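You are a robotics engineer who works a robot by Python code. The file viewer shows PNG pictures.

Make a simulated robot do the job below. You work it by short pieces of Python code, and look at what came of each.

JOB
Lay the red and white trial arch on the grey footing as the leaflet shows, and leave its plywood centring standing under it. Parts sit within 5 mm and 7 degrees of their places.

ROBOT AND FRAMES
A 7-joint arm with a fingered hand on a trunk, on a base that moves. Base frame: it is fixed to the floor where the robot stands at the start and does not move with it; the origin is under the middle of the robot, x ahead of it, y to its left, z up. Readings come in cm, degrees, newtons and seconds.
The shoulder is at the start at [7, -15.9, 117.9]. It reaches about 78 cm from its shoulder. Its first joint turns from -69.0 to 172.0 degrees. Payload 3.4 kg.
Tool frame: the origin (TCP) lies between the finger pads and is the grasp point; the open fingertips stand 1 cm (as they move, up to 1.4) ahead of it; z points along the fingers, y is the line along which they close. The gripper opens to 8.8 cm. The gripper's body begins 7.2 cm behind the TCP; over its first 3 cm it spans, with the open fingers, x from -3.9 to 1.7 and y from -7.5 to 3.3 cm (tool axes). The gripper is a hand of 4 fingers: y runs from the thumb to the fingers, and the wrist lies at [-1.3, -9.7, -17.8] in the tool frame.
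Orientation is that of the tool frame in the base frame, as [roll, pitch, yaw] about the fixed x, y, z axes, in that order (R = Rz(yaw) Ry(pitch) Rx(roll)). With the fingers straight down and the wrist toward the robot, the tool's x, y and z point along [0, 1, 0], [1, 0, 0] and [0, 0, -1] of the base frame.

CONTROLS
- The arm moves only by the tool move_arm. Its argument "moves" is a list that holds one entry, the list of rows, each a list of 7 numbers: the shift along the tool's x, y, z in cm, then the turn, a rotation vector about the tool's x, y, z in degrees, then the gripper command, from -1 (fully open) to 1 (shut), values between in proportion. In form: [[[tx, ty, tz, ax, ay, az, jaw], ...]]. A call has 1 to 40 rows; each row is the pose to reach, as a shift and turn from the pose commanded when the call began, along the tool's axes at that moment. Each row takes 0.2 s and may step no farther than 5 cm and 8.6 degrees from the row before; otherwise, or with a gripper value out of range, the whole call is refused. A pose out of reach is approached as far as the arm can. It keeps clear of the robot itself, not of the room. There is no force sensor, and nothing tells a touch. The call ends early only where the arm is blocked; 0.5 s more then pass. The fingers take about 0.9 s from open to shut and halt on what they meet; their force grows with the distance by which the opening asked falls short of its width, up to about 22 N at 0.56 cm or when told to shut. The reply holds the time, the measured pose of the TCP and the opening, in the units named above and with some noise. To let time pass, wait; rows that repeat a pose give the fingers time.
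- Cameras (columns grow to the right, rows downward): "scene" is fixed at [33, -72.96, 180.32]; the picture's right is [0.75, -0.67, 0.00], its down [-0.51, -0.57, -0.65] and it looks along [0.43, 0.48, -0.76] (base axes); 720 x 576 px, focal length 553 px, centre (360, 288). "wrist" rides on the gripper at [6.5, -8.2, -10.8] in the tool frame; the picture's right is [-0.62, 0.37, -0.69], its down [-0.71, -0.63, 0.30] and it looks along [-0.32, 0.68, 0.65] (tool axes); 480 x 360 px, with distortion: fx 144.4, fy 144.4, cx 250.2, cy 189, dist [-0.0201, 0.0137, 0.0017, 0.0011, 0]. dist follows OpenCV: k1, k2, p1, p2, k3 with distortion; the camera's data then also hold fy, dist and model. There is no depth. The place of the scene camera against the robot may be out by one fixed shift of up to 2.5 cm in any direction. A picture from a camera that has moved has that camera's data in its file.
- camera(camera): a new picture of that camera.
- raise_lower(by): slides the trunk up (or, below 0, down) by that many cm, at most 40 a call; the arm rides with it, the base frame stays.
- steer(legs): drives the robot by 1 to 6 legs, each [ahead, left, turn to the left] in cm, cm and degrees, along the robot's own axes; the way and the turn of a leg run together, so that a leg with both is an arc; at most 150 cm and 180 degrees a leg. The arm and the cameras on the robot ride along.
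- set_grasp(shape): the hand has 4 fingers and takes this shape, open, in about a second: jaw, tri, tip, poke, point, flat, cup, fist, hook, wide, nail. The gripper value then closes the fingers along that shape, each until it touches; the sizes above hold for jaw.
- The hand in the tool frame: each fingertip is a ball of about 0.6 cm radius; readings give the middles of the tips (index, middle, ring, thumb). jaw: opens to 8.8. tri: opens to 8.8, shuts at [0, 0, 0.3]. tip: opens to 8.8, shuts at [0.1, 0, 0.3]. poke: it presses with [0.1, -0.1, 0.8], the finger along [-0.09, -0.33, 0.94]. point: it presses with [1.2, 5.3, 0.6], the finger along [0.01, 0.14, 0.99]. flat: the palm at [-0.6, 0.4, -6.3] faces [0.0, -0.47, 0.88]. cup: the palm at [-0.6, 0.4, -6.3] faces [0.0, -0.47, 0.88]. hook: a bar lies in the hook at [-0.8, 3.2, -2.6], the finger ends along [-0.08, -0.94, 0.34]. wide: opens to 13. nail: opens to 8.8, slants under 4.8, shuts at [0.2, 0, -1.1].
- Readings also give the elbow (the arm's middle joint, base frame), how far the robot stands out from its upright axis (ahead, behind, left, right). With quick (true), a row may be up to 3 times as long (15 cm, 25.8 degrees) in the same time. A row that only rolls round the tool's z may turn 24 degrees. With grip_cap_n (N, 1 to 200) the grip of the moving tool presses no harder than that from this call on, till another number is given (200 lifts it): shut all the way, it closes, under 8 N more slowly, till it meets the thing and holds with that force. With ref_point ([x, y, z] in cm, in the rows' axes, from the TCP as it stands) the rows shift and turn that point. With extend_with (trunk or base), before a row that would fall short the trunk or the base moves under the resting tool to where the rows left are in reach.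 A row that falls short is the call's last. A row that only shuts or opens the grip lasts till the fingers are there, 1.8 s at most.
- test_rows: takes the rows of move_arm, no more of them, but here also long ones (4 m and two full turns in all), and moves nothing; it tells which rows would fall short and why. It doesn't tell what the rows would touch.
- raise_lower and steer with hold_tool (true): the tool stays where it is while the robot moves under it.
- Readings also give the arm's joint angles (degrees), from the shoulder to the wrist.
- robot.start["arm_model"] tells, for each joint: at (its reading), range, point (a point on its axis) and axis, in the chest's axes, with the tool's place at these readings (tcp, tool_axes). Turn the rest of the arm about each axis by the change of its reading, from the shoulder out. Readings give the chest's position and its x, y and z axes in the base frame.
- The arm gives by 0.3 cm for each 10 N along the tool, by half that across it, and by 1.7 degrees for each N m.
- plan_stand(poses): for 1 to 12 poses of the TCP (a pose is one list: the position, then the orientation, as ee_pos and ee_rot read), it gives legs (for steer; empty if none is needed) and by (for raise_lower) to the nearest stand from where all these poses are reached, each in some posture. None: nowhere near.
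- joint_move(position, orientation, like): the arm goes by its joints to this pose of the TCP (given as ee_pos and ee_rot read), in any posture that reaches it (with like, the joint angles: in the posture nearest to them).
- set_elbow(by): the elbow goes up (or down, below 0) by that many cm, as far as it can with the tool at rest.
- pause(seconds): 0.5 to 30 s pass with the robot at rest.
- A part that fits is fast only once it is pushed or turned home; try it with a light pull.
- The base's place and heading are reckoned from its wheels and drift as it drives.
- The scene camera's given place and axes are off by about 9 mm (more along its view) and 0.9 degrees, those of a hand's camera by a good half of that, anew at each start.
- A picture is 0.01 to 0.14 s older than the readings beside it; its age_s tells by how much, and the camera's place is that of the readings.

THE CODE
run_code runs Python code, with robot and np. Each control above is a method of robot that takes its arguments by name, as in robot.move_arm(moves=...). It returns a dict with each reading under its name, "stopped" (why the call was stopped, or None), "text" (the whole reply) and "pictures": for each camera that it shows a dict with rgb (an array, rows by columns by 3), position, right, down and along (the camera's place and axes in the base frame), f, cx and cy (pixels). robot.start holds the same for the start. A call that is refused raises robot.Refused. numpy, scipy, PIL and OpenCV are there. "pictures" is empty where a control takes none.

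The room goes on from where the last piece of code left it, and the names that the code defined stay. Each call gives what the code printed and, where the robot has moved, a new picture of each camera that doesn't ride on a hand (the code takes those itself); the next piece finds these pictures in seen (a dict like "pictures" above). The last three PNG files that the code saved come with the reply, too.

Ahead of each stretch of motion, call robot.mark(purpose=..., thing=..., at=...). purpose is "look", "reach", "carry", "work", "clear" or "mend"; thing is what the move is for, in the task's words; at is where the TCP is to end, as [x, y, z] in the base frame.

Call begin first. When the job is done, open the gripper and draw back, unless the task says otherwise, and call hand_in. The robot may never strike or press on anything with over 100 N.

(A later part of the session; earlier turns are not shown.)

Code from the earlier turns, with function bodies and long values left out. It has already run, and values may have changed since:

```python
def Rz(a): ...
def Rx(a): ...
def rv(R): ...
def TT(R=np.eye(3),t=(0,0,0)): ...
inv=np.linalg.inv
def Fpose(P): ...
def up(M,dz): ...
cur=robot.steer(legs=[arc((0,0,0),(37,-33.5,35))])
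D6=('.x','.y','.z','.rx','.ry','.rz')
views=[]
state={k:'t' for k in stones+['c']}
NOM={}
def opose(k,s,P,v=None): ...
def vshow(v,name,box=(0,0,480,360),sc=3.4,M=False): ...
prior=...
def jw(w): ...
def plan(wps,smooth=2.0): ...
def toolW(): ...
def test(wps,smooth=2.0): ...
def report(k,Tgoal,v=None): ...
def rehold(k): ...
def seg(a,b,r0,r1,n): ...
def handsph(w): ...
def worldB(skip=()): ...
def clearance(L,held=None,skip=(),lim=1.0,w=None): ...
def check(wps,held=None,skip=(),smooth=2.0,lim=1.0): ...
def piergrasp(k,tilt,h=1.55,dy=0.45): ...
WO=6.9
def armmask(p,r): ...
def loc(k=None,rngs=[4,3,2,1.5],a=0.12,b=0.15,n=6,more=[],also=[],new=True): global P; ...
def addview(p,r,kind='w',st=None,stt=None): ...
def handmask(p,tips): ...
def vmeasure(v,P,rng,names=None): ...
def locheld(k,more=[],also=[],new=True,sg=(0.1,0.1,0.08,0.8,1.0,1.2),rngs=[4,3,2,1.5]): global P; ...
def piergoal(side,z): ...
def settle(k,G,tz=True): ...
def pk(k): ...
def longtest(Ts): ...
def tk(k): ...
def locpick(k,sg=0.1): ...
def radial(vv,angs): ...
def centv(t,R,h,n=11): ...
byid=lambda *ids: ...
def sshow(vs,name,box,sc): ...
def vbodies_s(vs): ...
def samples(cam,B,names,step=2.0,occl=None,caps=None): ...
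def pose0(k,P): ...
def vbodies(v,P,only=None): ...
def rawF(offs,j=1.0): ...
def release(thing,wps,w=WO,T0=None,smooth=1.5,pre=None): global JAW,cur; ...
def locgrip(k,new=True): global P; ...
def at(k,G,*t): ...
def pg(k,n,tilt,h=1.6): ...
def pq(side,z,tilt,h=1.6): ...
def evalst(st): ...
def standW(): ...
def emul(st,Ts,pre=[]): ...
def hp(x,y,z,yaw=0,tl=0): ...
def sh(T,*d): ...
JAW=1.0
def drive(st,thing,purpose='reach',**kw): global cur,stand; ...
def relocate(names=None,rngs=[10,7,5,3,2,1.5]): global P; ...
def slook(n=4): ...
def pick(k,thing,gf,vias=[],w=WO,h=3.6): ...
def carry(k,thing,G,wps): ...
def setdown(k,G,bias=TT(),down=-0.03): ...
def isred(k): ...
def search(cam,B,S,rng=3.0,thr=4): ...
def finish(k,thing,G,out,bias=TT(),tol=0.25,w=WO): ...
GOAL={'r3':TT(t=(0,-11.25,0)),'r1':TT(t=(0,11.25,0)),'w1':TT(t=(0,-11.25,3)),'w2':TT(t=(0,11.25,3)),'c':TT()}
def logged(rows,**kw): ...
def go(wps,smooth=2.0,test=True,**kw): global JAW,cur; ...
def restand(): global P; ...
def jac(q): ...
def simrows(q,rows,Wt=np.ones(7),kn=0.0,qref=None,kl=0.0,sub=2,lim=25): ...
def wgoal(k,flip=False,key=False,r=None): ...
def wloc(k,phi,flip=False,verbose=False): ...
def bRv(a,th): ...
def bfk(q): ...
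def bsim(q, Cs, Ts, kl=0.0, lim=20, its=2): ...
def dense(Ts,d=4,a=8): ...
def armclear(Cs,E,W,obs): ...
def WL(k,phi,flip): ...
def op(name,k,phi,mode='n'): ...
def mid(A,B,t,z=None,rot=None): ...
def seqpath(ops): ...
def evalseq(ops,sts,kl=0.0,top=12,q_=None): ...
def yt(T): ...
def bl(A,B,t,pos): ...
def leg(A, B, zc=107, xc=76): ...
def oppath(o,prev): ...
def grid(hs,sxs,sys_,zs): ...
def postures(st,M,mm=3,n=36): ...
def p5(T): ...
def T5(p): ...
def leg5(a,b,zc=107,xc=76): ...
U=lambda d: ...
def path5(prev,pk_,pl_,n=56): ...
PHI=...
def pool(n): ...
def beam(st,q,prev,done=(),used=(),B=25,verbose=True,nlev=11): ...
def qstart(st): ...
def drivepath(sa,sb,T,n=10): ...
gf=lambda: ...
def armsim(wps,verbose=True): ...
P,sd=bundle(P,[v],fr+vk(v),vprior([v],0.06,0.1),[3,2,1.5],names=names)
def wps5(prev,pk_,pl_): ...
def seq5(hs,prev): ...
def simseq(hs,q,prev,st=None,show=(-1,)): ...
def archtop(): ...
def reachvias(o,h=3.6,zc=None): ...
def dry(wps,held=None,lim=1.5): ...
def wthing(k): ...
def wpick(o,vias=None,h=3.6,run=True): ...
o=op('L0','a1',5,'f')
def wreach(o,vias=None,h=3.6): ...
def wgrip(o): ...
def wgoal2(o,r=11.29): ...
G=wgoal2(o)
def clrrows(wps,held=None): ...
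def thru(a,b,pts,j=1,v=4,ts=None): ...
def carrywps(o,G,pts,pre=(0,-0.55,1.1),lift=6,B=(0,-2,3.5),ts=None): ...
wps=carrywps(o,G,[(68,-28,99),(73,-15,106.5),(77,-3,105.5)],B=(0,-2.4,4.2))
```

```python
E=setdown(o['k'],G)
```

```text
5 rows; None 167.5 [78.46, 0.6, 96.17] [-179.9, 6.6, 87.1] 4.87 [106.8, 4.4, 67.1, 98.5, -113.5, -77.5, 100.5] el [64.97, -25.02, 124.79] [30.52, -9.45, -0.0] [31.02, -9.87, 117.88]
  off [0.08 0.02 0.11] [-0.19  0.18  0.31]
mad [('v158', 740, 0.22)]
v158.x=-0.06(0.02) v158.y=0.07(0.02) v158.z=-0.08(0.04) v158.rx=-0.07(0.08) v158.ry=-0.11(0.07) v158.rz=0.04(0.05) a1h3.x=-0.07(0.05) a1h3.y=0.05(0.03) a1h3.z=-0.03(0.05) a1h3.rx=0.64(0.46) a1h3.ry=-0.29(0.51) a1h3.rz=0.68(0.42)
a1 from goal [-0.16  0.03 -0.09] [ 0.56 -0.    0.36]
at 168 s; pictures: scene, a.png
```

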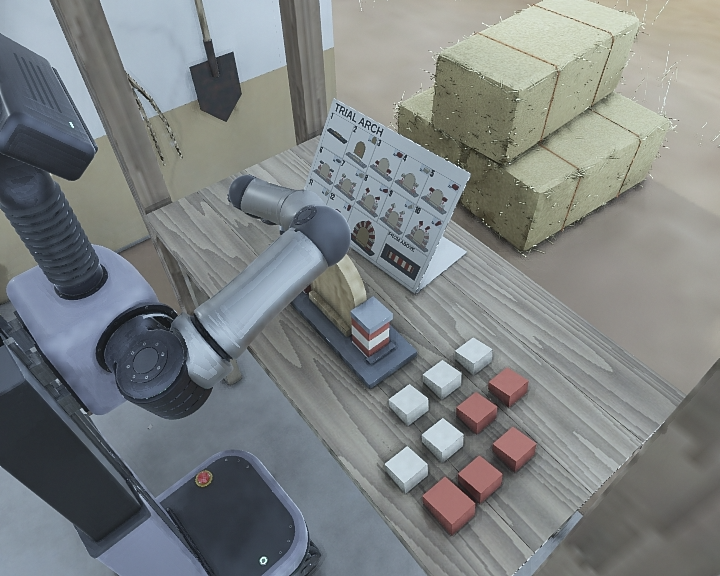

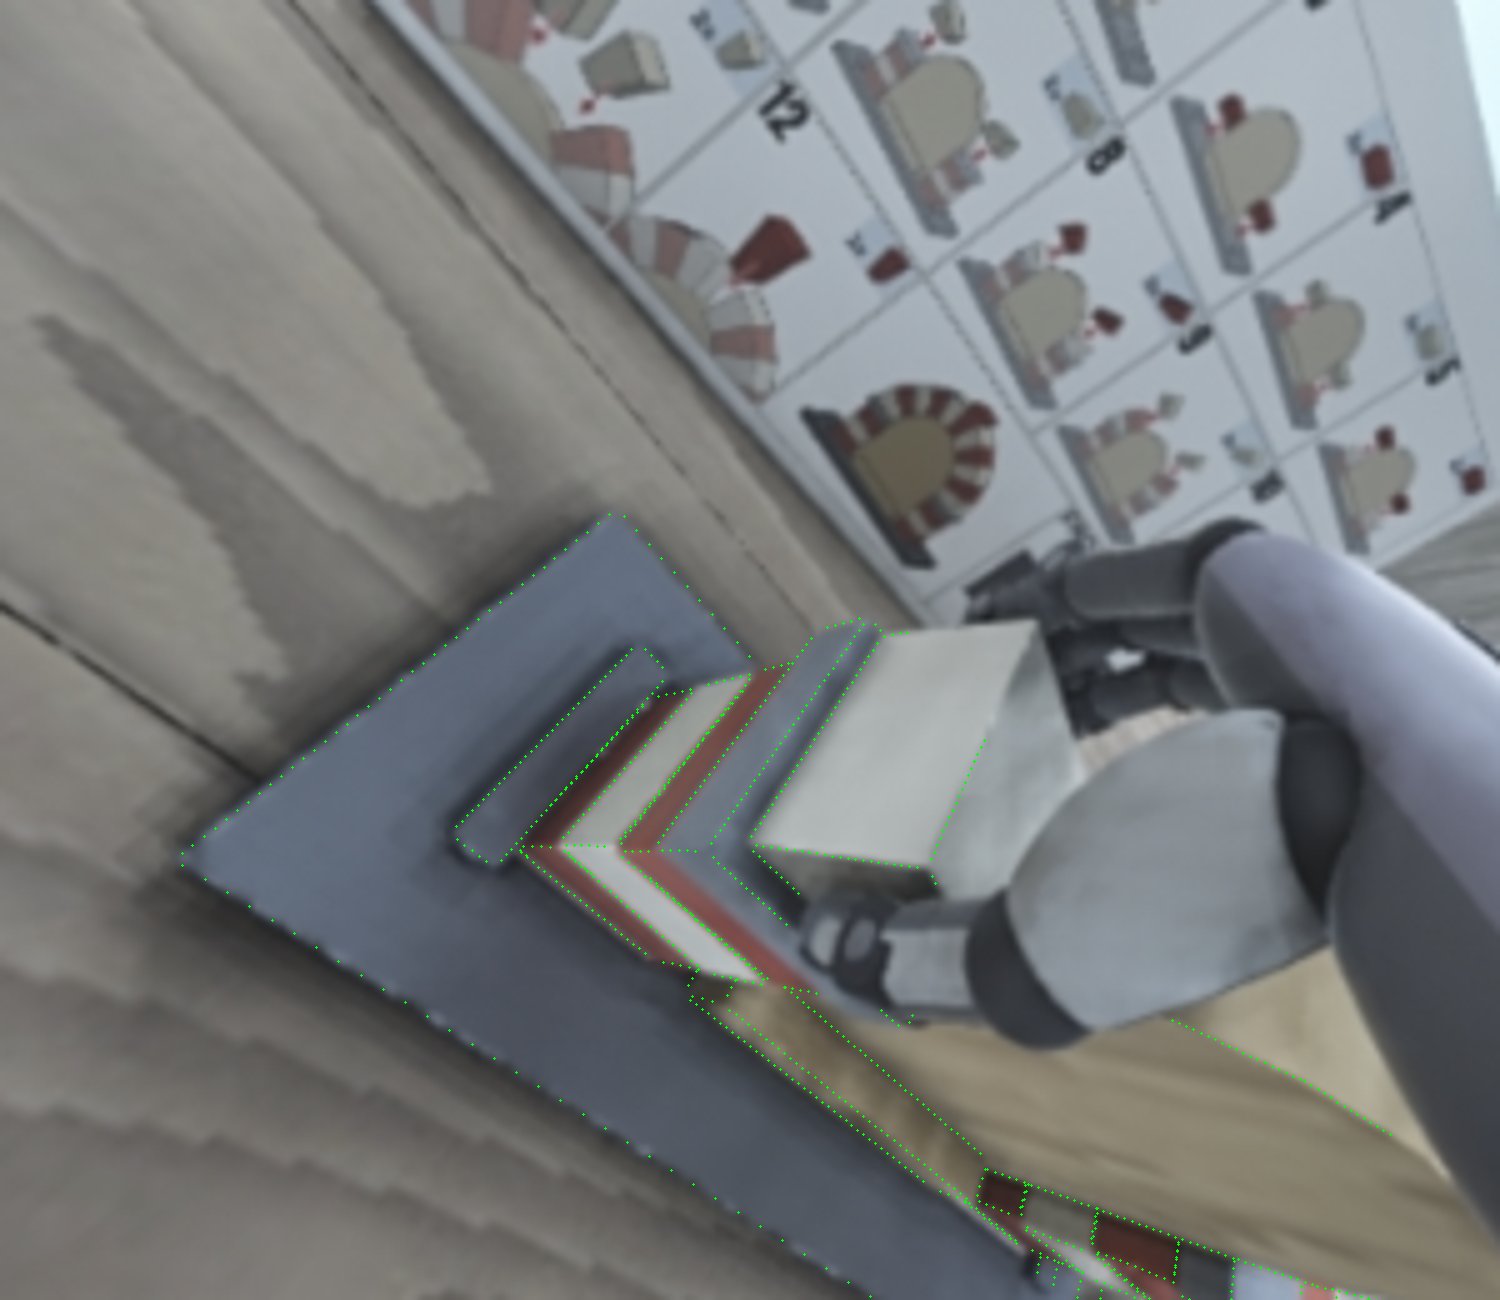

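```python
def wsettle(k,G,flat=False):
    E=inv(G)@opose(k,state[k],P,views[-1]); NOM[k+'p']=inv(Fpose(P))@G; state[k]='p'; GOAL[k]=NOM[k+'p']
    x=np.r_[E[:3,3],rv(E[:3,:3])]
    for e,a,sg in zip(D6,x,[0.15,0.15,0.03 if flat else 0.08,0.15 if flat else 0.7,0.15 if flat else 0.7,1.5]):
        if e in('.z','.rx','.ry'): a=0.0
        P[k+'p'+e]=float(a); prior[k+'p'+e]=(float(a),sg)
def wrel(o,G,out,flat=False):
    k=o['k']; wsettle(k,G,flat); T0=toolW()
    release(wthing(k),[(TT(Rz(d[3])@Rx(d[4])@T0[:3,:3] if len(d)>3 else T0[:3,:3],T0[:3,3]+d[:3]),jw(WO),s) for d,s in out],w=WO)
    v=loc(more=pk(k)); report(k,G); vshow(v,'b.png',(60,70,360,330),4); DONE.append(o['name']); USED.append(k); return v
DONE=[];USED=[]
PHI['K']=[(30,'n'),(36,'n'),(25,'p'),(32,'p')]
def op(name,k,phi,mode='n'):
    i=5 if name=='K' else int(name[1])
    if name[0]=='L' and mode=='n': G=wgoal(10-i)
    else: G=wgoal(i,mode!='n',name=='K')
    l=WL(k,phi,mode=='f'); return dict(name=name,k=k,phi=phi,mode=mode,G=G,l=l,pick=pose0(k,P)@l,place=G@l)
def replan(B=60):
    S=beam(tuple(float(x) for x in standW().round(1)),np.array(cur['joint angles']),p5(toolW())-U(4),DONE,USED,B=B); return S
v=wrel(o,G,[((0,0.3,2.2),2.0),((0,0.3,5.5),3)],flat=True)
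S=replan()
```

```text
clear {}
None 169.9 [78.63, 0.83, 101.52] [-180.0, 6.6, 86.9] 6.9 [111.1, 5.7, 72.6, 98.3, -108.2, -81.4, 95.8] el [64.05, -25.65, 127.18] [30.52, -9.45, -0.0] [30.97, -9.91, 117.87]
mad [('v159', 675, 0.3)]
v159.x=-0.28(0.03) v159.y=0.10(0.02) v159.z=-0.08(0.05) v159.rx=-0.09(0.08) v159.ry=0.02(0.07) v159.rz=0.08(0.05) a1p.x=-0.13(0.03) a1p.y=-0.05(0.04) a1p.z=-0.01(0.03) a1p.rx=0.02(0.15) a1p.ry=0.01(0.15) a1p.rz=0.42(0.59)
a1 from goal [-0.13 -0.05 -0.01] [0.02 0.01 0.42]
(31.4, -9.9, 0.2, 115.7) pen 7 rows 351 m 11 R0:a3,0n(15/5) R1:b3,30n(13/1) L1:b1,0p(14/2) L2:a5,8p(13/4) R2:a2,33n(12/6) R3:b2,12n(16/6) L3:b4,30p(13/3) R4:a6,35n(11/9) L4:a4,28p(13/8) K:key,25p(13/2)
at 170 s; pictures: scene, b.png
```

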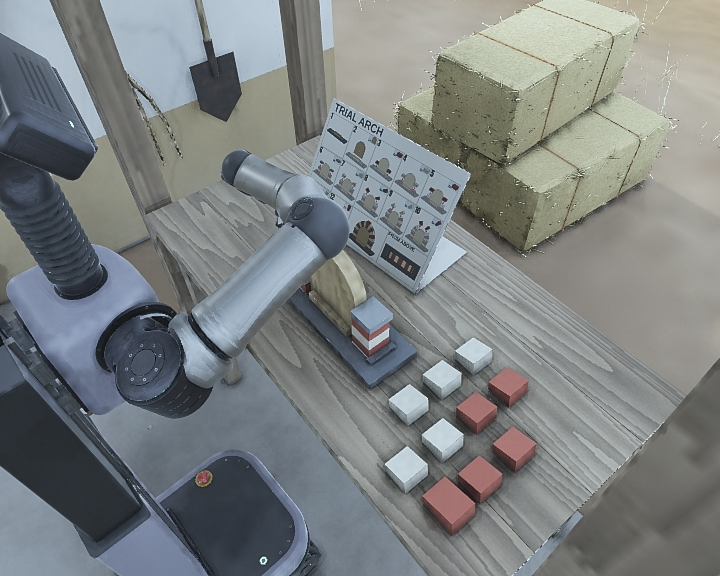

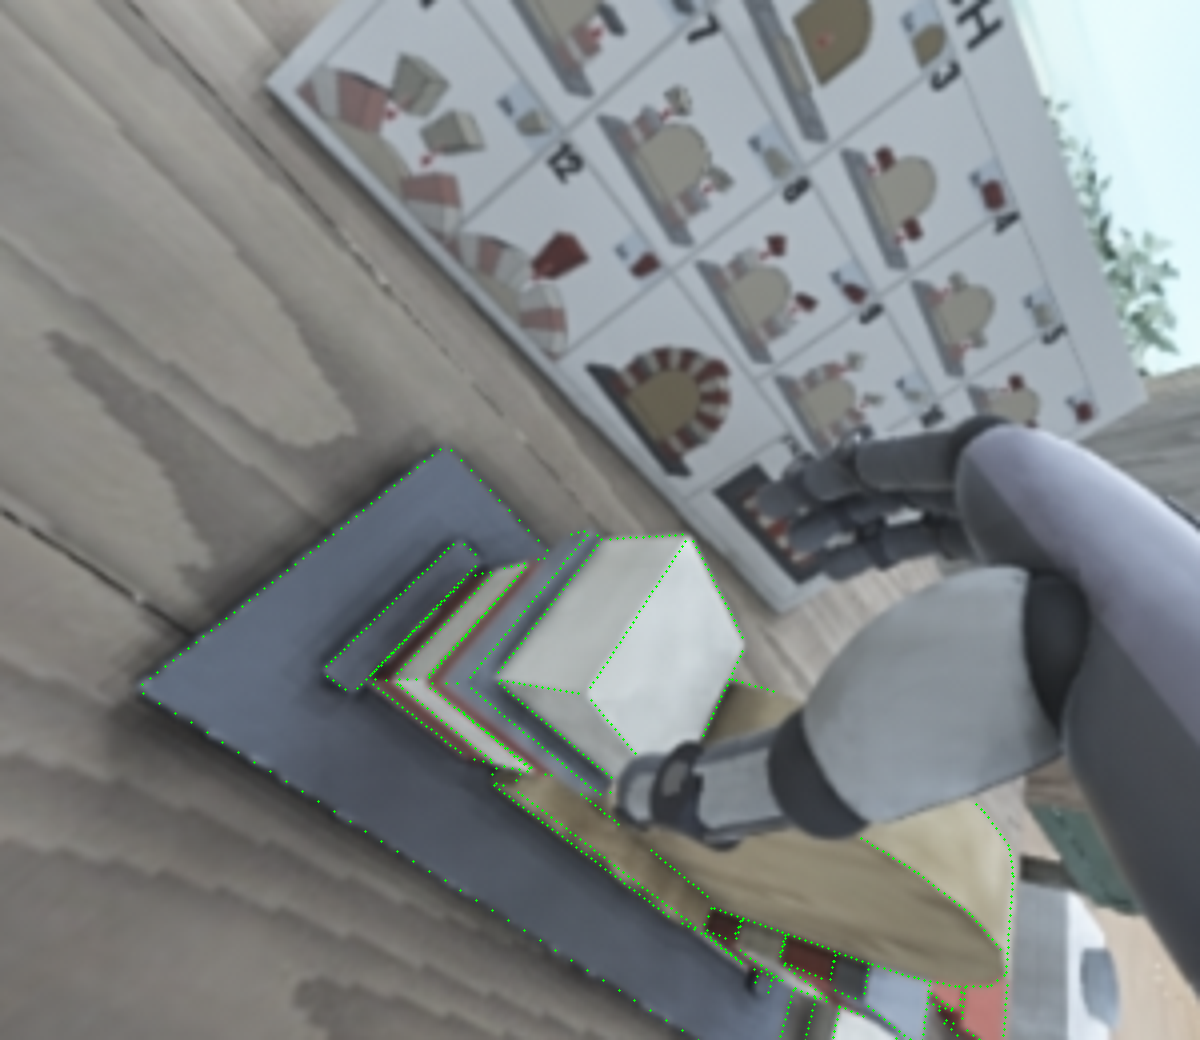

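```python
def rvias(o,pts,h=3.6,ts=None):
    return thru(p5(toolW()),p5(pose0(o['k'],P)@o['l'])+U(h+3),pts,jw(WO),4,ts)
o=op('R0','a3',4,'n'); vias=rvias(o,[(79.2,-6,103.6),(79,-16,103.8),(81.5,-31,96)]); Tg=pose0(o['k'],P)@o['l']
clrrows(vias+[(up(Tg,6.6),jw(WO),4),(up(Tg,3.6),jw(WO),2.2),(Tg,jw(WO),1.6)])
v=wreach(o,vias)
```

```text
ti>a1 2.1 | ti>c 2.5 | ti>c 2.2 | ti>c 1.9 | ti>c 1.7 | ti>c 1.9 | ti>c 2.6 | ti>c 3.9 | ti>g2 3.8 | ti>g2 3.1 | - | - | ti>a3 2.7 | ti>a3 0.7 | th>a3 0.6 | th>a3 0.6 | th>a3 0.6
arm {'leaf': 32.6, 'postR': 15.7, 'postL': 41.6, 'table': 17.8, 'arch': 10.1} margin 20.0 end [ 100.   72.   54.  104. -125.  -34.   58.] elbow [ 49. -52. 116.] min elbow z 116.0
{('tip', 'a3'): (0.93, 14)}
15 rows; None 174.2 [81.92, -38.13, 87.64] [-179.9, -3.7, 86.9] 6.9 [103.5, 72.5, 51.5, 105.9, -125.8, -35.5, 59.0] el [48.29, -51.7, 118.18] [30.52, -9.45, -0.0] [30.84, -9.86, 117.58]
  off [ 0.15 -0.15 -0.32] [-0.05 -0.12 -0.24]
mad [('v160', 587, 0.18)]
v160.x=-0.03(0.01) v160.y=0.10(0.01) v160.z=0.08(0.01) v160.rx=0.06(0.09) v160.ry=0.02(0.07) v160.rz=0.09(0.03) a3.x=82.94(0.02) a3.y=-39.43(0.03) a3.a=-3.50(0.53)
to go [ 0.04 -0.09 -3.85] [-0.04  0.1   0.47]
at 174 s; pictures: scene, a.png
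```

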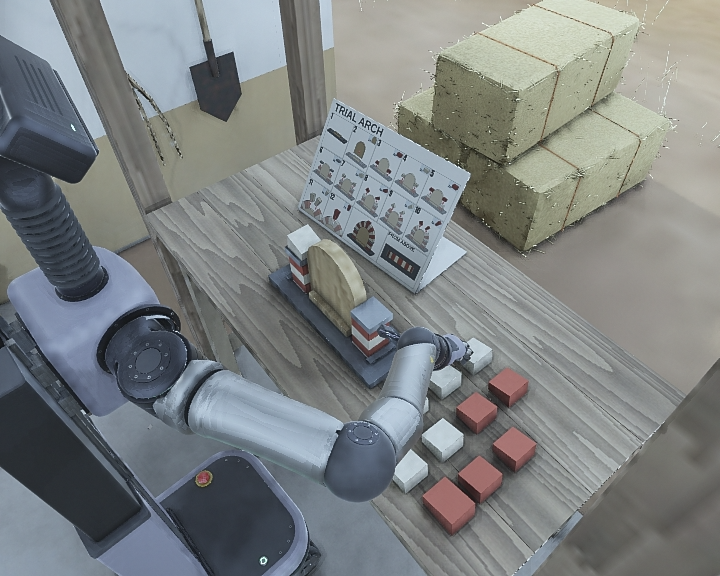

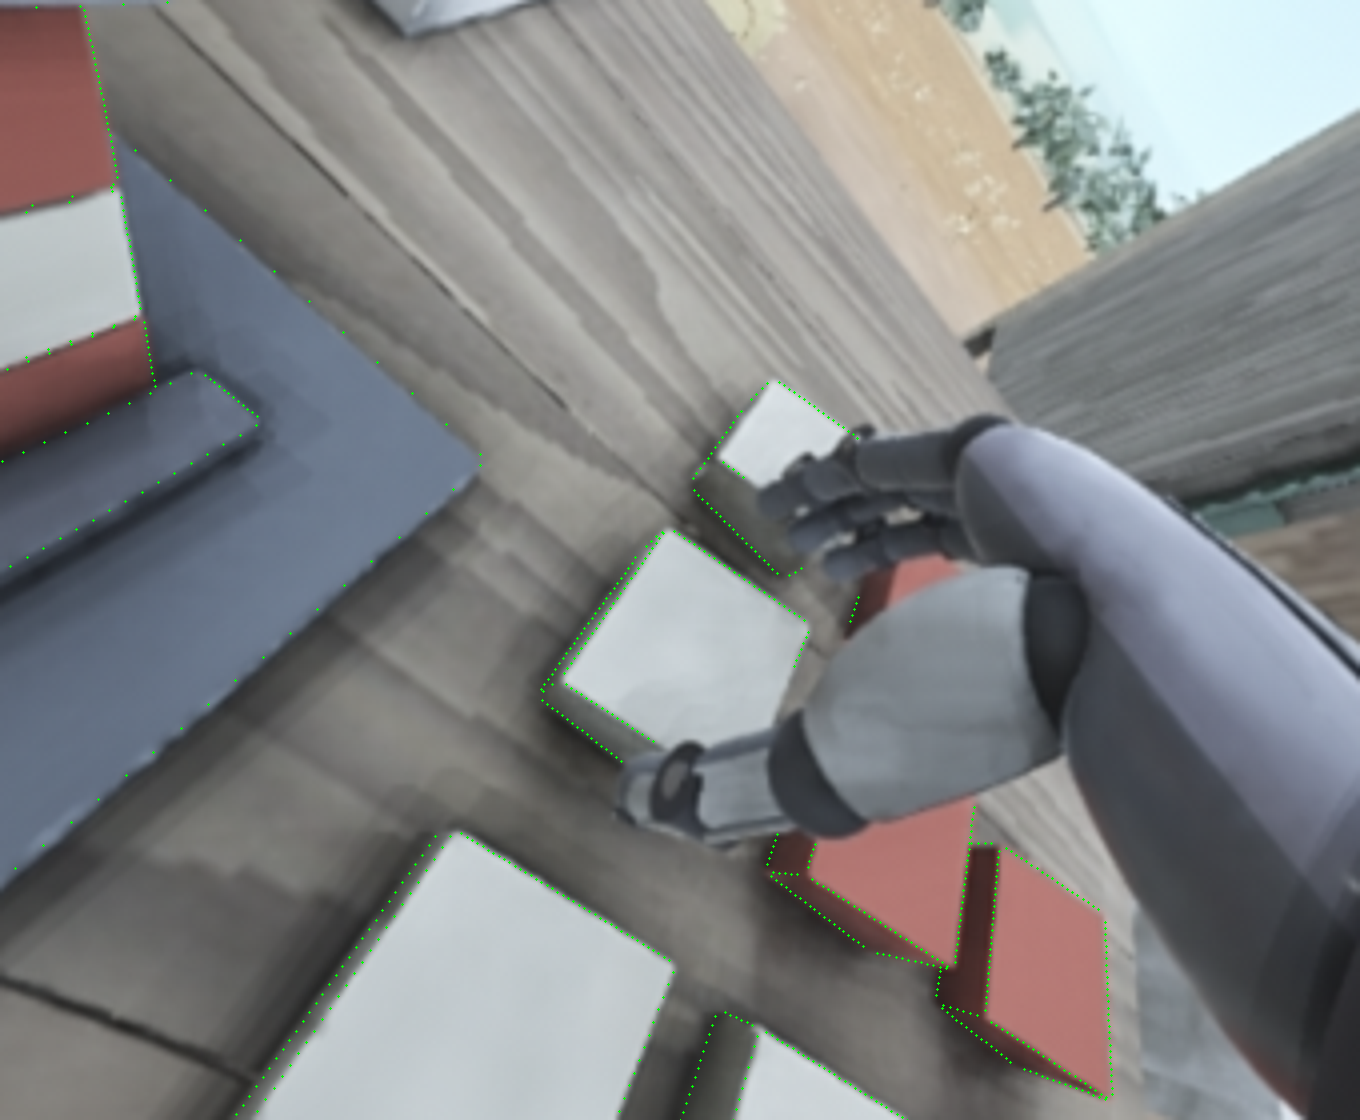

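```python
o['l']=TT(o['l'][:3,:3],(0,0.8,o['l'][2,3]))
v=wgrip(o); G=wgoal2(o)
wps=carrywps(o,G,[(81,-34,95)],lift=5,B=(0,-2.6,3.0)); dry(wps,o['k'],1); clrrows(wps,o['k'])
```

```text
None 177.0 [82.14, -38.61, 83.69] [180.0, -3.9, 86.4] 4.95 [97.2, 69.3, 50.8, 101.4, -132.6, -30.3, 66.1] el [49.61, -50.59, 117.55] [30.52, -9.45, -0.0] [30.84, -9.86, 117.58]
[[0.54, 2.9, 0.34], [-0.89, 3.01, 0.29], [-2.35, 3.11, 0.03], [0.06, -3.33, 0.34]]
  off [-0.07  0.02  0.01] [-0.15  0.02  0.  ]
mad [('v161', 522, 0.16)]
v161.x=-0.07(0.01) v161.y=0.02(0.01) v161.z=0.08(0.01) v161.rx=0.11(0.09) v161.ry=-0.04(0.06) v161.rz=0.07(0.03) a3h.x=-0.16(0.04) a3h.y=-0.03(0.03) a3h.z=-0.01(0.04) a3h.rx=-0.02(0.35) a3h.ry=0.19(0.45) a3h.rz=-0.91(0.47)
grasp [0.18 0.7  1.72] planned [0.  0.8 1.8]
arm {'leaf': 31.4, 'postR': 15.7, 'postL': 67.8, 'table': 14.6, 'arch': 7.1} margin 15.0 end [ 115.   62.   58.  129. -125.  -61.   82.] elbow [ 53. -49. 120.] min elbow z 115.0
11 every row is in reach
   {('tip', 'table'): (0.72, 0), ('HELD', 'table'): (-0.07, 0), ('HELD', 'c'): (0.85, 10)}
fi>a4 1.1 | fi>a4 1.1 | fi>a4 1.7 | HE>a2 2.9 | - | HE>g2 3.7 | HE>g2 1.9 | HE>g2 2.1 | HE>g2 2.1 | HE>c 1.2 | HE>c 0.8
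at 177 s; pictures: scene, b.png
```

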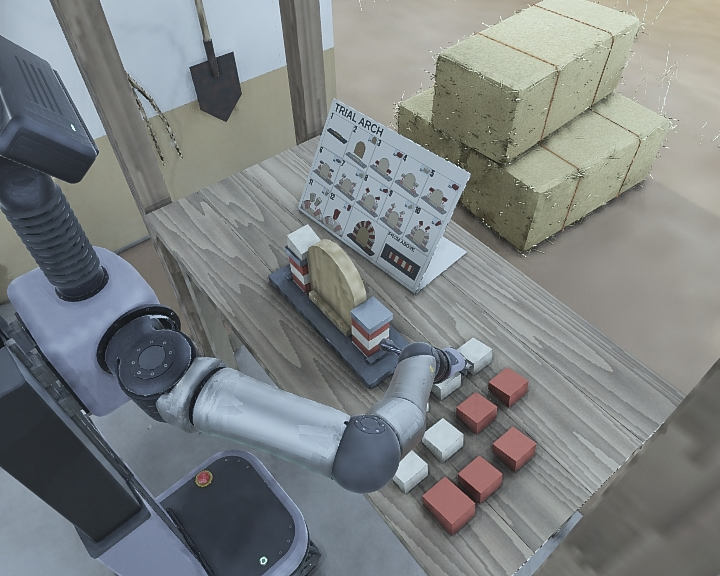

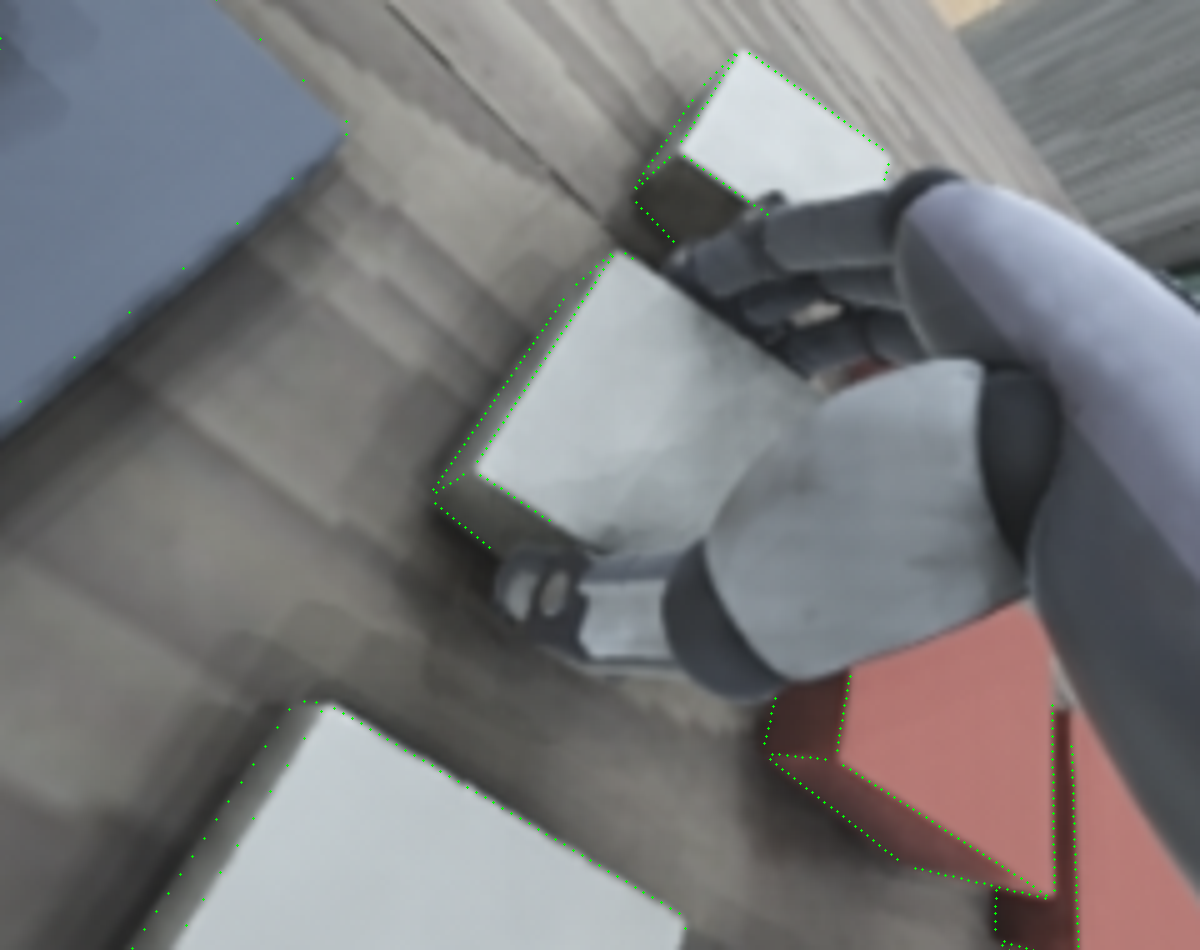

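```python
wps=carrywps(o,G,[(81,-34,95.6)],lift=5,B=(0,-2.6,3.1)); v=carry(o['k'],wthing(o['k']),G,wps)
```

```text
{('HELD', 'table'): (0.46, 0), ('HELD', 'c'): (0.85, 9)}
11 rows; None 179.7 [77.21, -22.88, 97.81] [-179.9, -3.8, 87.2] 4.89 [110.8, 62.3, 62.1, 129.5, -125.5, -63.1, 81.8] el [52.27, -48.93, 122.24] [30.52, -9.45, -0.0] [31.09, -9.87, 118.03]
  off [ 0.12 -0.1  -0.18] [ 0.23 -0.09 -0.04]
mad [('v162', 962, 0.22)]
v162.x=-0.00(0.02) v162.y=0.11(0.01) v162.z=0.03(0.01) v162.rx=0.06(0.05) v162.ry=-0.11(0.04) v162.rz=0.13(0.03) a3h2.x=-0.01(0.04) a3h2.y=-0.00(0.03) a3h2.z=-0.03(0.05) a3h2.rx=1.10(0.47) a3h2.ry=0.24(0.57) a3h2.rz=-0.28(0.41)
a3 from goal [-0.01 -0.46  1.23] [ 0.89  0.53 -0.37]
at 180 s; pictures: scene, a.png
```

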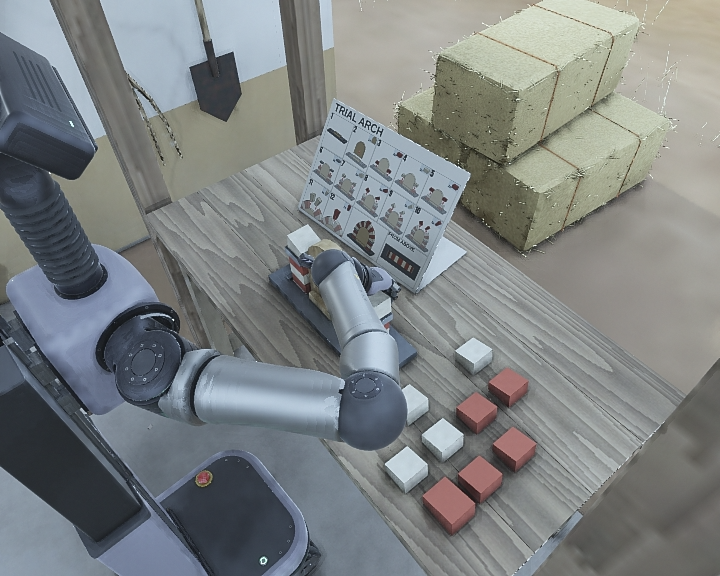

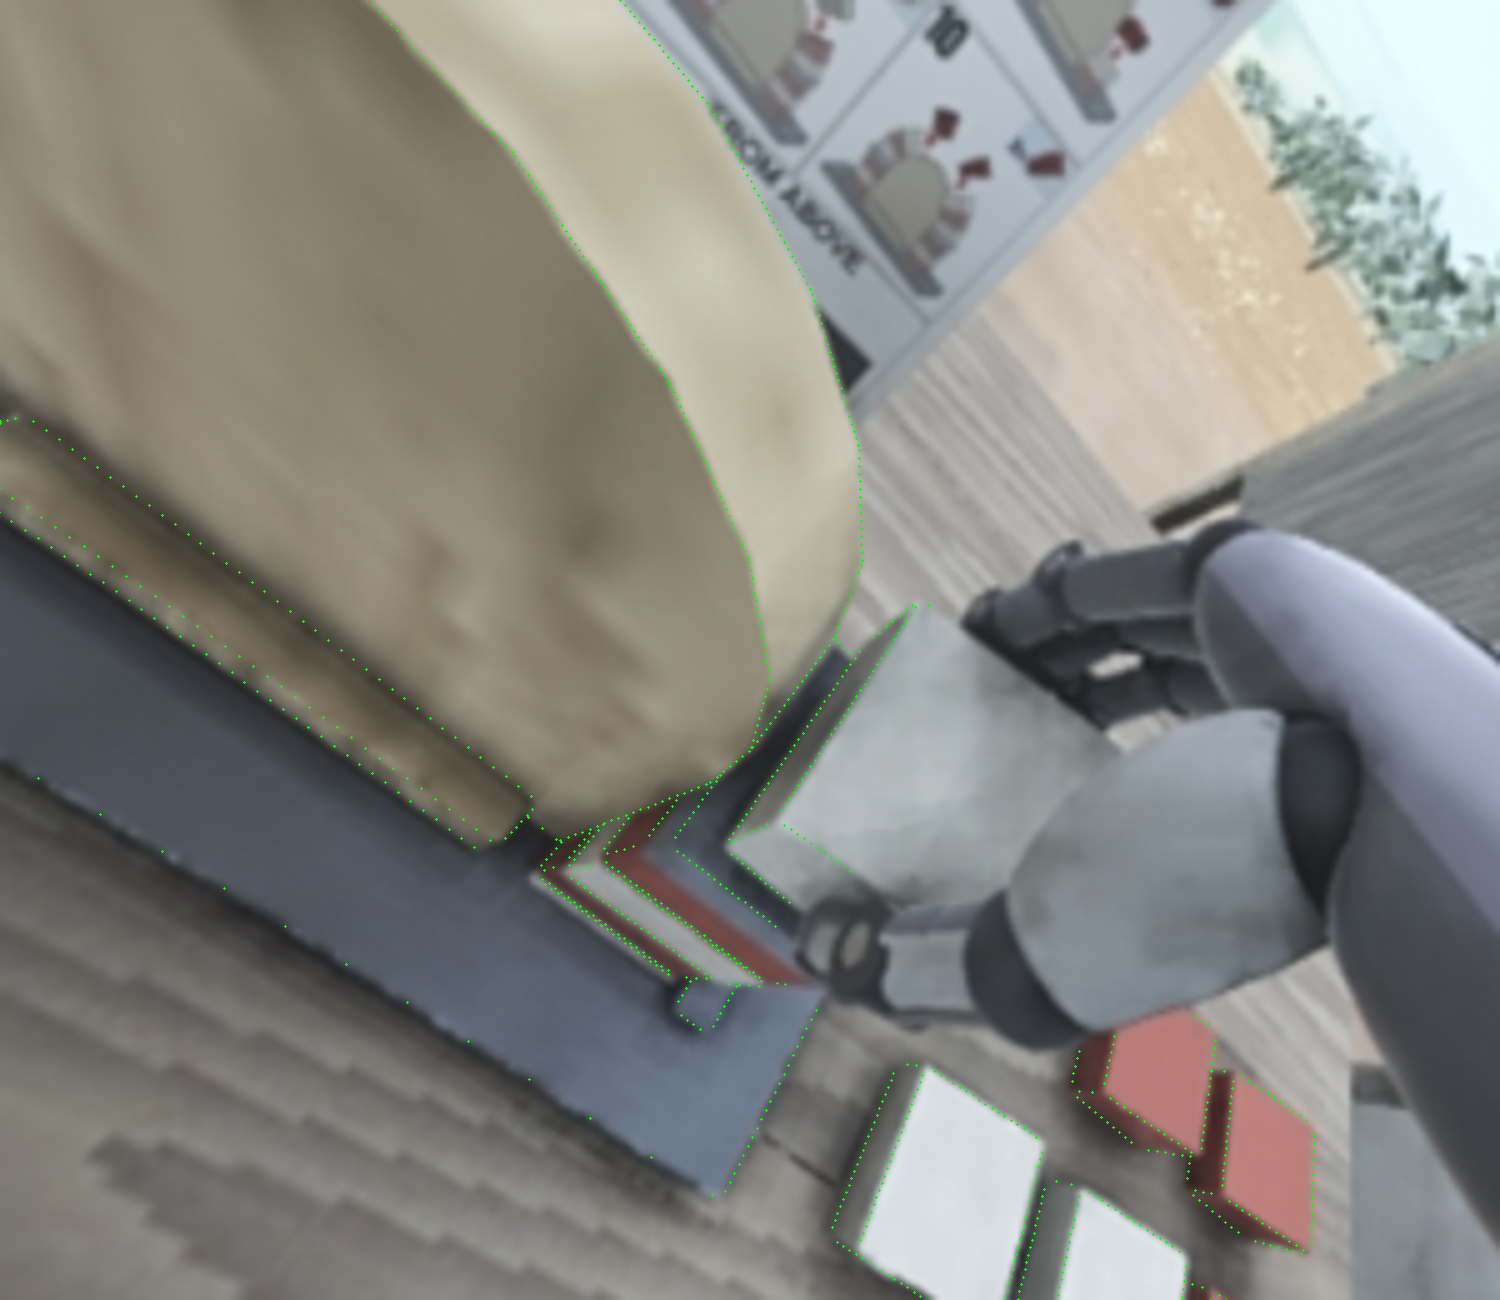

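```python
def wset(o,G,out,flat=False,tol=0.25,bias=TT(),down=-0.03):
    E=setdown(o['k'],G,bias,down)
    if np.abs(E[:3,3]).max()>tol or np.abs(rv(E[:3,:3])).max()>2.5: raise RuntimeError('look first')
    return wrel(o,G,out,flat)
v=wset(o,G,[((0,-1.0,2.0),2.0),((0,-3.5,4.2),3)],flat=True); restand()
S=replan()
for s in S[1:4]: print('pen %d rows %d m %d'%(s['pen'],s['rows'],s['m']),' '.join('%s:%s,%d%s(%d/%d)'%x for x in s['h']))
```

```text
5 rows; None 181.2 [77.23, -22.32, 96.51] [179.3, -3.2, 87.9] 4.91 [109.0, 60.7, 61.1, 129.4, -129.4, -62.6, 84.4] el [52.89, -48.54, 121.96] [30.52, -9.45, -0.0] [31.08, -9.87, 118.04]
  off [ 0.12 -0.   -0.04] [-0.31  0.42 -0.12]
mad [('v163', 913, 0.23)]
v163.x=-0.06(0.01) v163.y=0.04(0.01) v163.z=0.04(0.01) v163.rx=0.03(0.06) v163.ry=-0.08(0.04) v163.rz=-0.10(0.03) a3h3.x=0.03(0.05) a3h3.y=-0.01(0.04) a3h3.z=-0.02(0.06) a3h3.rx=-0.11(0.62) a3h3.ry=-0.19(0.55) a3h3.rz=0.11(0.59)
a3 from goal [ 0.08  0.06 -0.04] [ 0.24 -0.47  0.33]
clear {}
None 183.7 [77.22, -25.9, 100.67] [179.3, -3.2, 87.9] 6.88 [116.2, 68.6, 62.1, 129.9, -120.2, -63.3, 72.9] el [49.38, -50.71, 122.15] [30.52, -9.45, -0.0] [31.06, -9.88, 118.04]
mad [('v164', 829, 0.19)]
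v164.x=0.06(0.02) v164.y=-0.07(0.01) v164.z=0.03(0.02) v164.rx=-0.02(0.05) v164.ry=-0.03(0.05) v164.rz=0.07(0.04) a3p.x=0.07(0.02) a3p.y=0.08(0.03) a3p.z=-0.01(0.03) a3p.rx=-0.00(0.15) a3p.ry=-0.02(0.14) a3p.rz=0.81(0.47)
a3 from goal [ 0.07  0.08 -0.01] [-0.   -0.02  0.81]
o4.x=0.95(0.03) o4.y=-0.32(0.03) o4.a=0.18(0.04) o4.z=0.03(0.03)
(31.4, -9.9, 0.2, 115.8) pen 11 rows 326 m 10 R1:b2,0n(15/4) L1:b4,0p(16/2) L2:a5,8p(13/4) R2:a6,33n(13/7) L3:b3,15p(13/6) R3:b1,12n(20/6) R4:a2,35n(10/8) L4:a4,28p(15/9) K:key,25p(12/2)
pen 10 rows 328 m 11 R1:b3,30n(14/1) L1:b1,0p(14/2) L2:a5,8p(13/4) R2:a2,33n(12/6) L3:b2,15p(17/6) R3:b4,22n(18/5) R4:a6,35n(11/9) L4:a4,28p(13/8) K:key,25p(12/2)
pen 10 rows 328 m 11 R1:b3,30n(14/1) L1:b1,0p(14/2) L2:a5,8p(13/4) R2:a2,33n(12/6) L3:b2,15p(17/6) R3:b4,22n(18/5) R4:a6,35n(11/9) L4:a4,28p(13/8) K:key,32p(12/1)
pen 13 rows 327 m 10 R1:b2,0n(15/4) L1:b4,0p(16/2) L2:a5,8p(13/4) R2:a6,33n(13/7) L3:b3,15p(13/6) R3:b1,12n(20/6) R4:a2,35n(10/8) L4:a4,28p(15/9) K:key,32p(14/1)
at 184 s; pictures: scene, a.png, b.png
```

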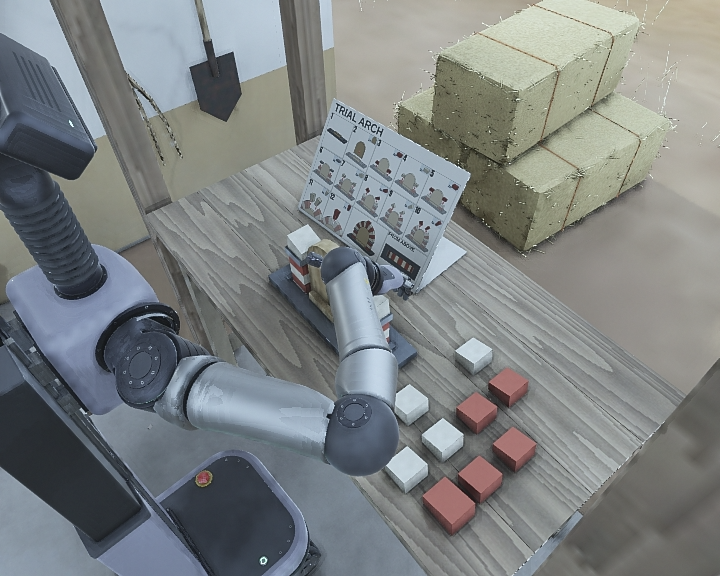

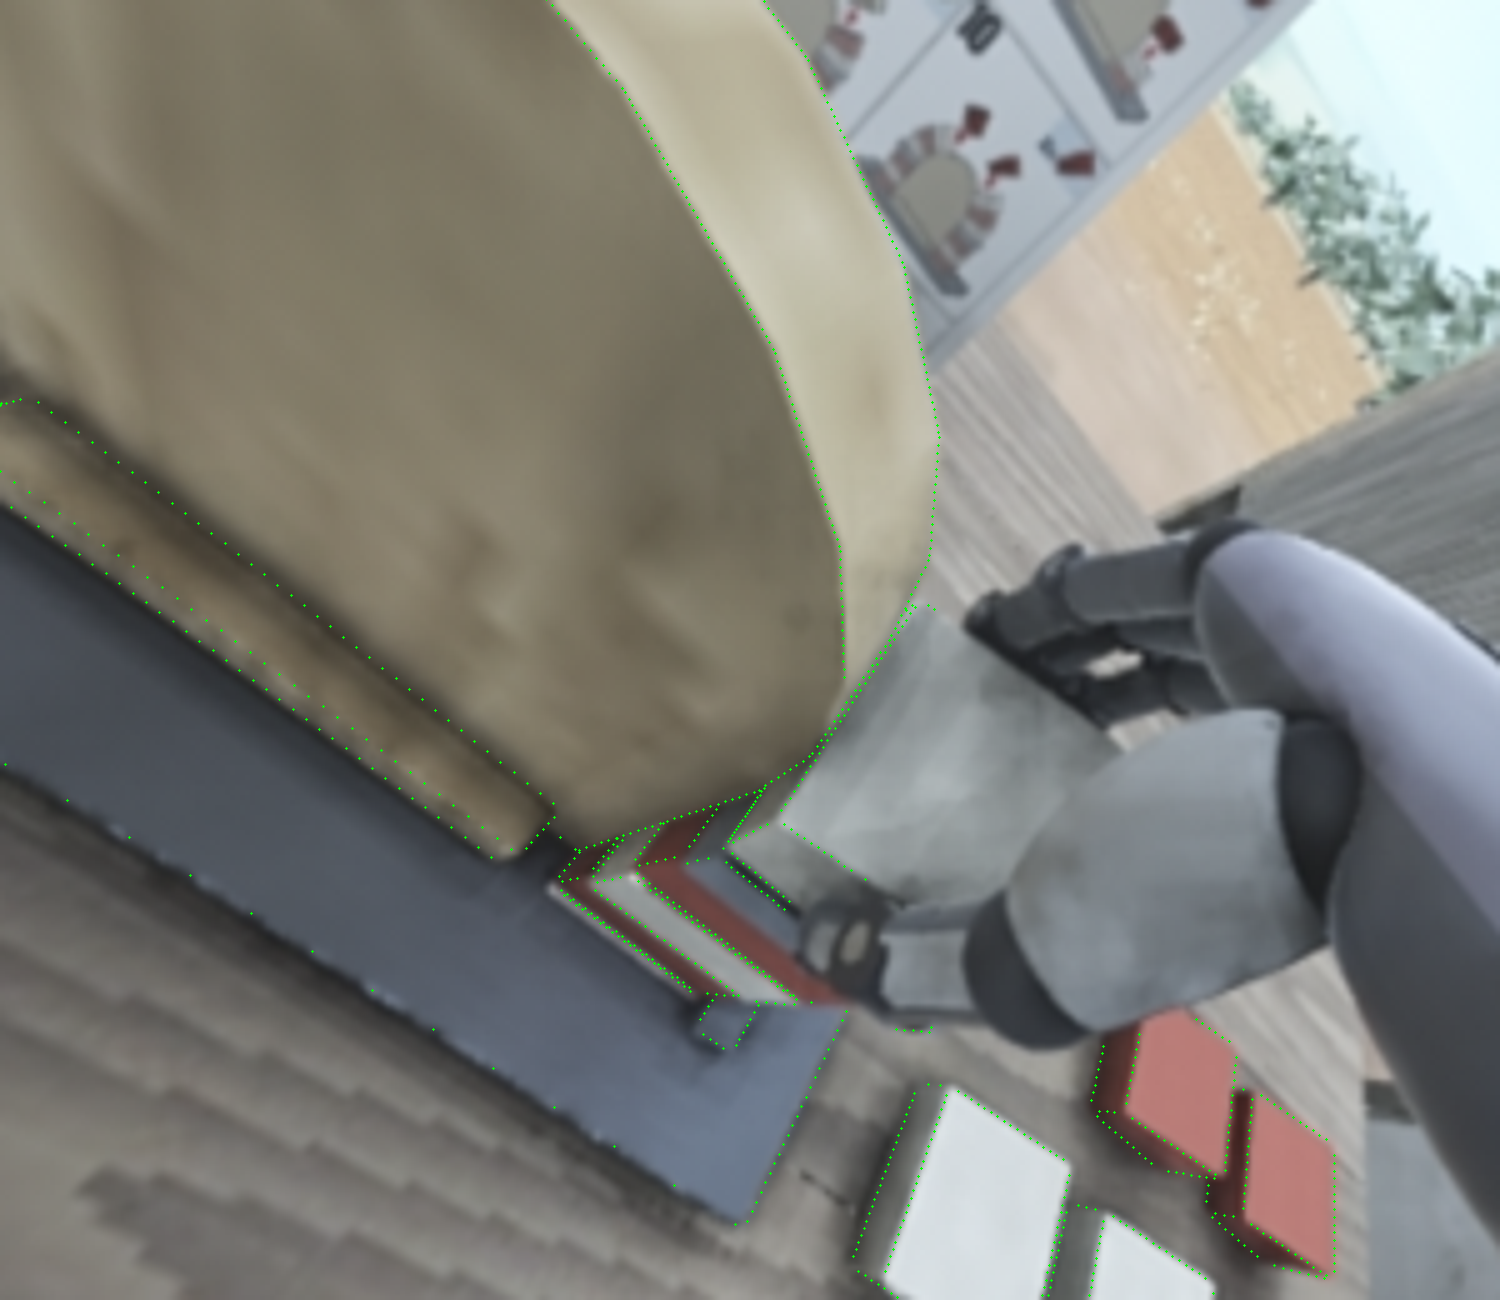

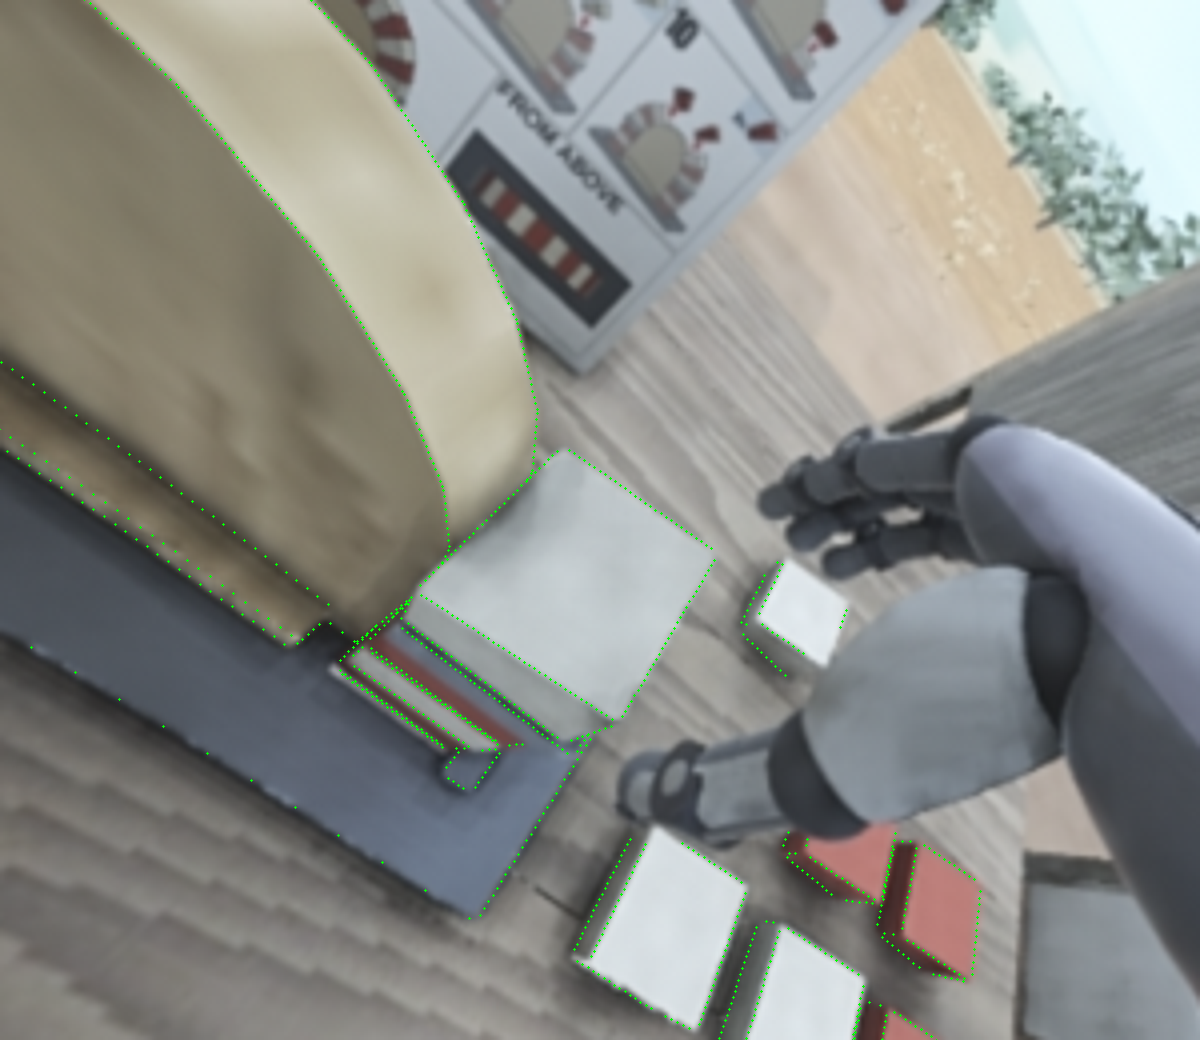

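```python
def op2(*a,dy=None):
    o=op(*a)
    if dy is not None: o['l']=TT(o['l'][:3,:3],(0,dy,o['l'][2,3]))
    return o
def fullreach(o,vias,h=3.6):
    Tg=pose0(o['k'],P)@o['l']; w=vias+[(up(Tg,h+3),jw(WO),4),(up(Tg,h),jw(WO),2.2),(Tg,jw(WO),1.6)]; clrrows(w); print(test(w))
o=op2('R1','b2',5,'n',dy=0.75); vias=rvias(o,[(83,-36,96.5)]); fullreach(o,vias)
v=wreach(o,vias)
```

```text
ti>a3 0.6 | ti>a3 1.9 | ti>a3 4.0 | - | - | - | - | - | ti>b2 2.3 | ti>b2 0.7 | th>b2 0.6 | th>b2 0.6 | th>b2 0.6
(13, 'every row is in reach')
arm {'leaf': 34.9, 'postR': 15.7, 'postL': 71.4, 'table': 17.8, 'arch': 11.8} margin 16.0 end [ 91.  60.  61.  64. -74. -28.   4.] elbow [ 55. -49. 115.] min elbow z 115.0
{('tip', 'a3'): (0.58, 0), ('tip', 'b2'): (0.8, 10)}
11 rows; None 187.2 [90.26, -48.62, 87.46] [-179.6, -4.5, 86.3] 6.88 [90.7, 61.0, 62.2, 66.1, -78.1, -28.5, 7.7] el [53.17, -48.83, 117.0] [30.52, -9.45, -0.0] [31.09, -9.9, 118.08]
  off [-0.16  0.04  0.11] [ 0.36 -0.22  0.3 ]
mad [('v165', 313, 0.14)]
v165.x=-0.00(0.02) v165.y=-0.13(0.01) v165.z=-0.09(0.02) v165.rx=0.02(0.13) v165.ry=-0.01(0.12) v165.rz=-0.06(0.06) b2.x=91.34(0.03) b2.y=-49.52(0.04) b2.a=-3.66(0.62)
to go [ 0.11  0.08 -3.57] [-0.4   0.23  0.01]
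at 187 s; pictures: scene, a.png
```

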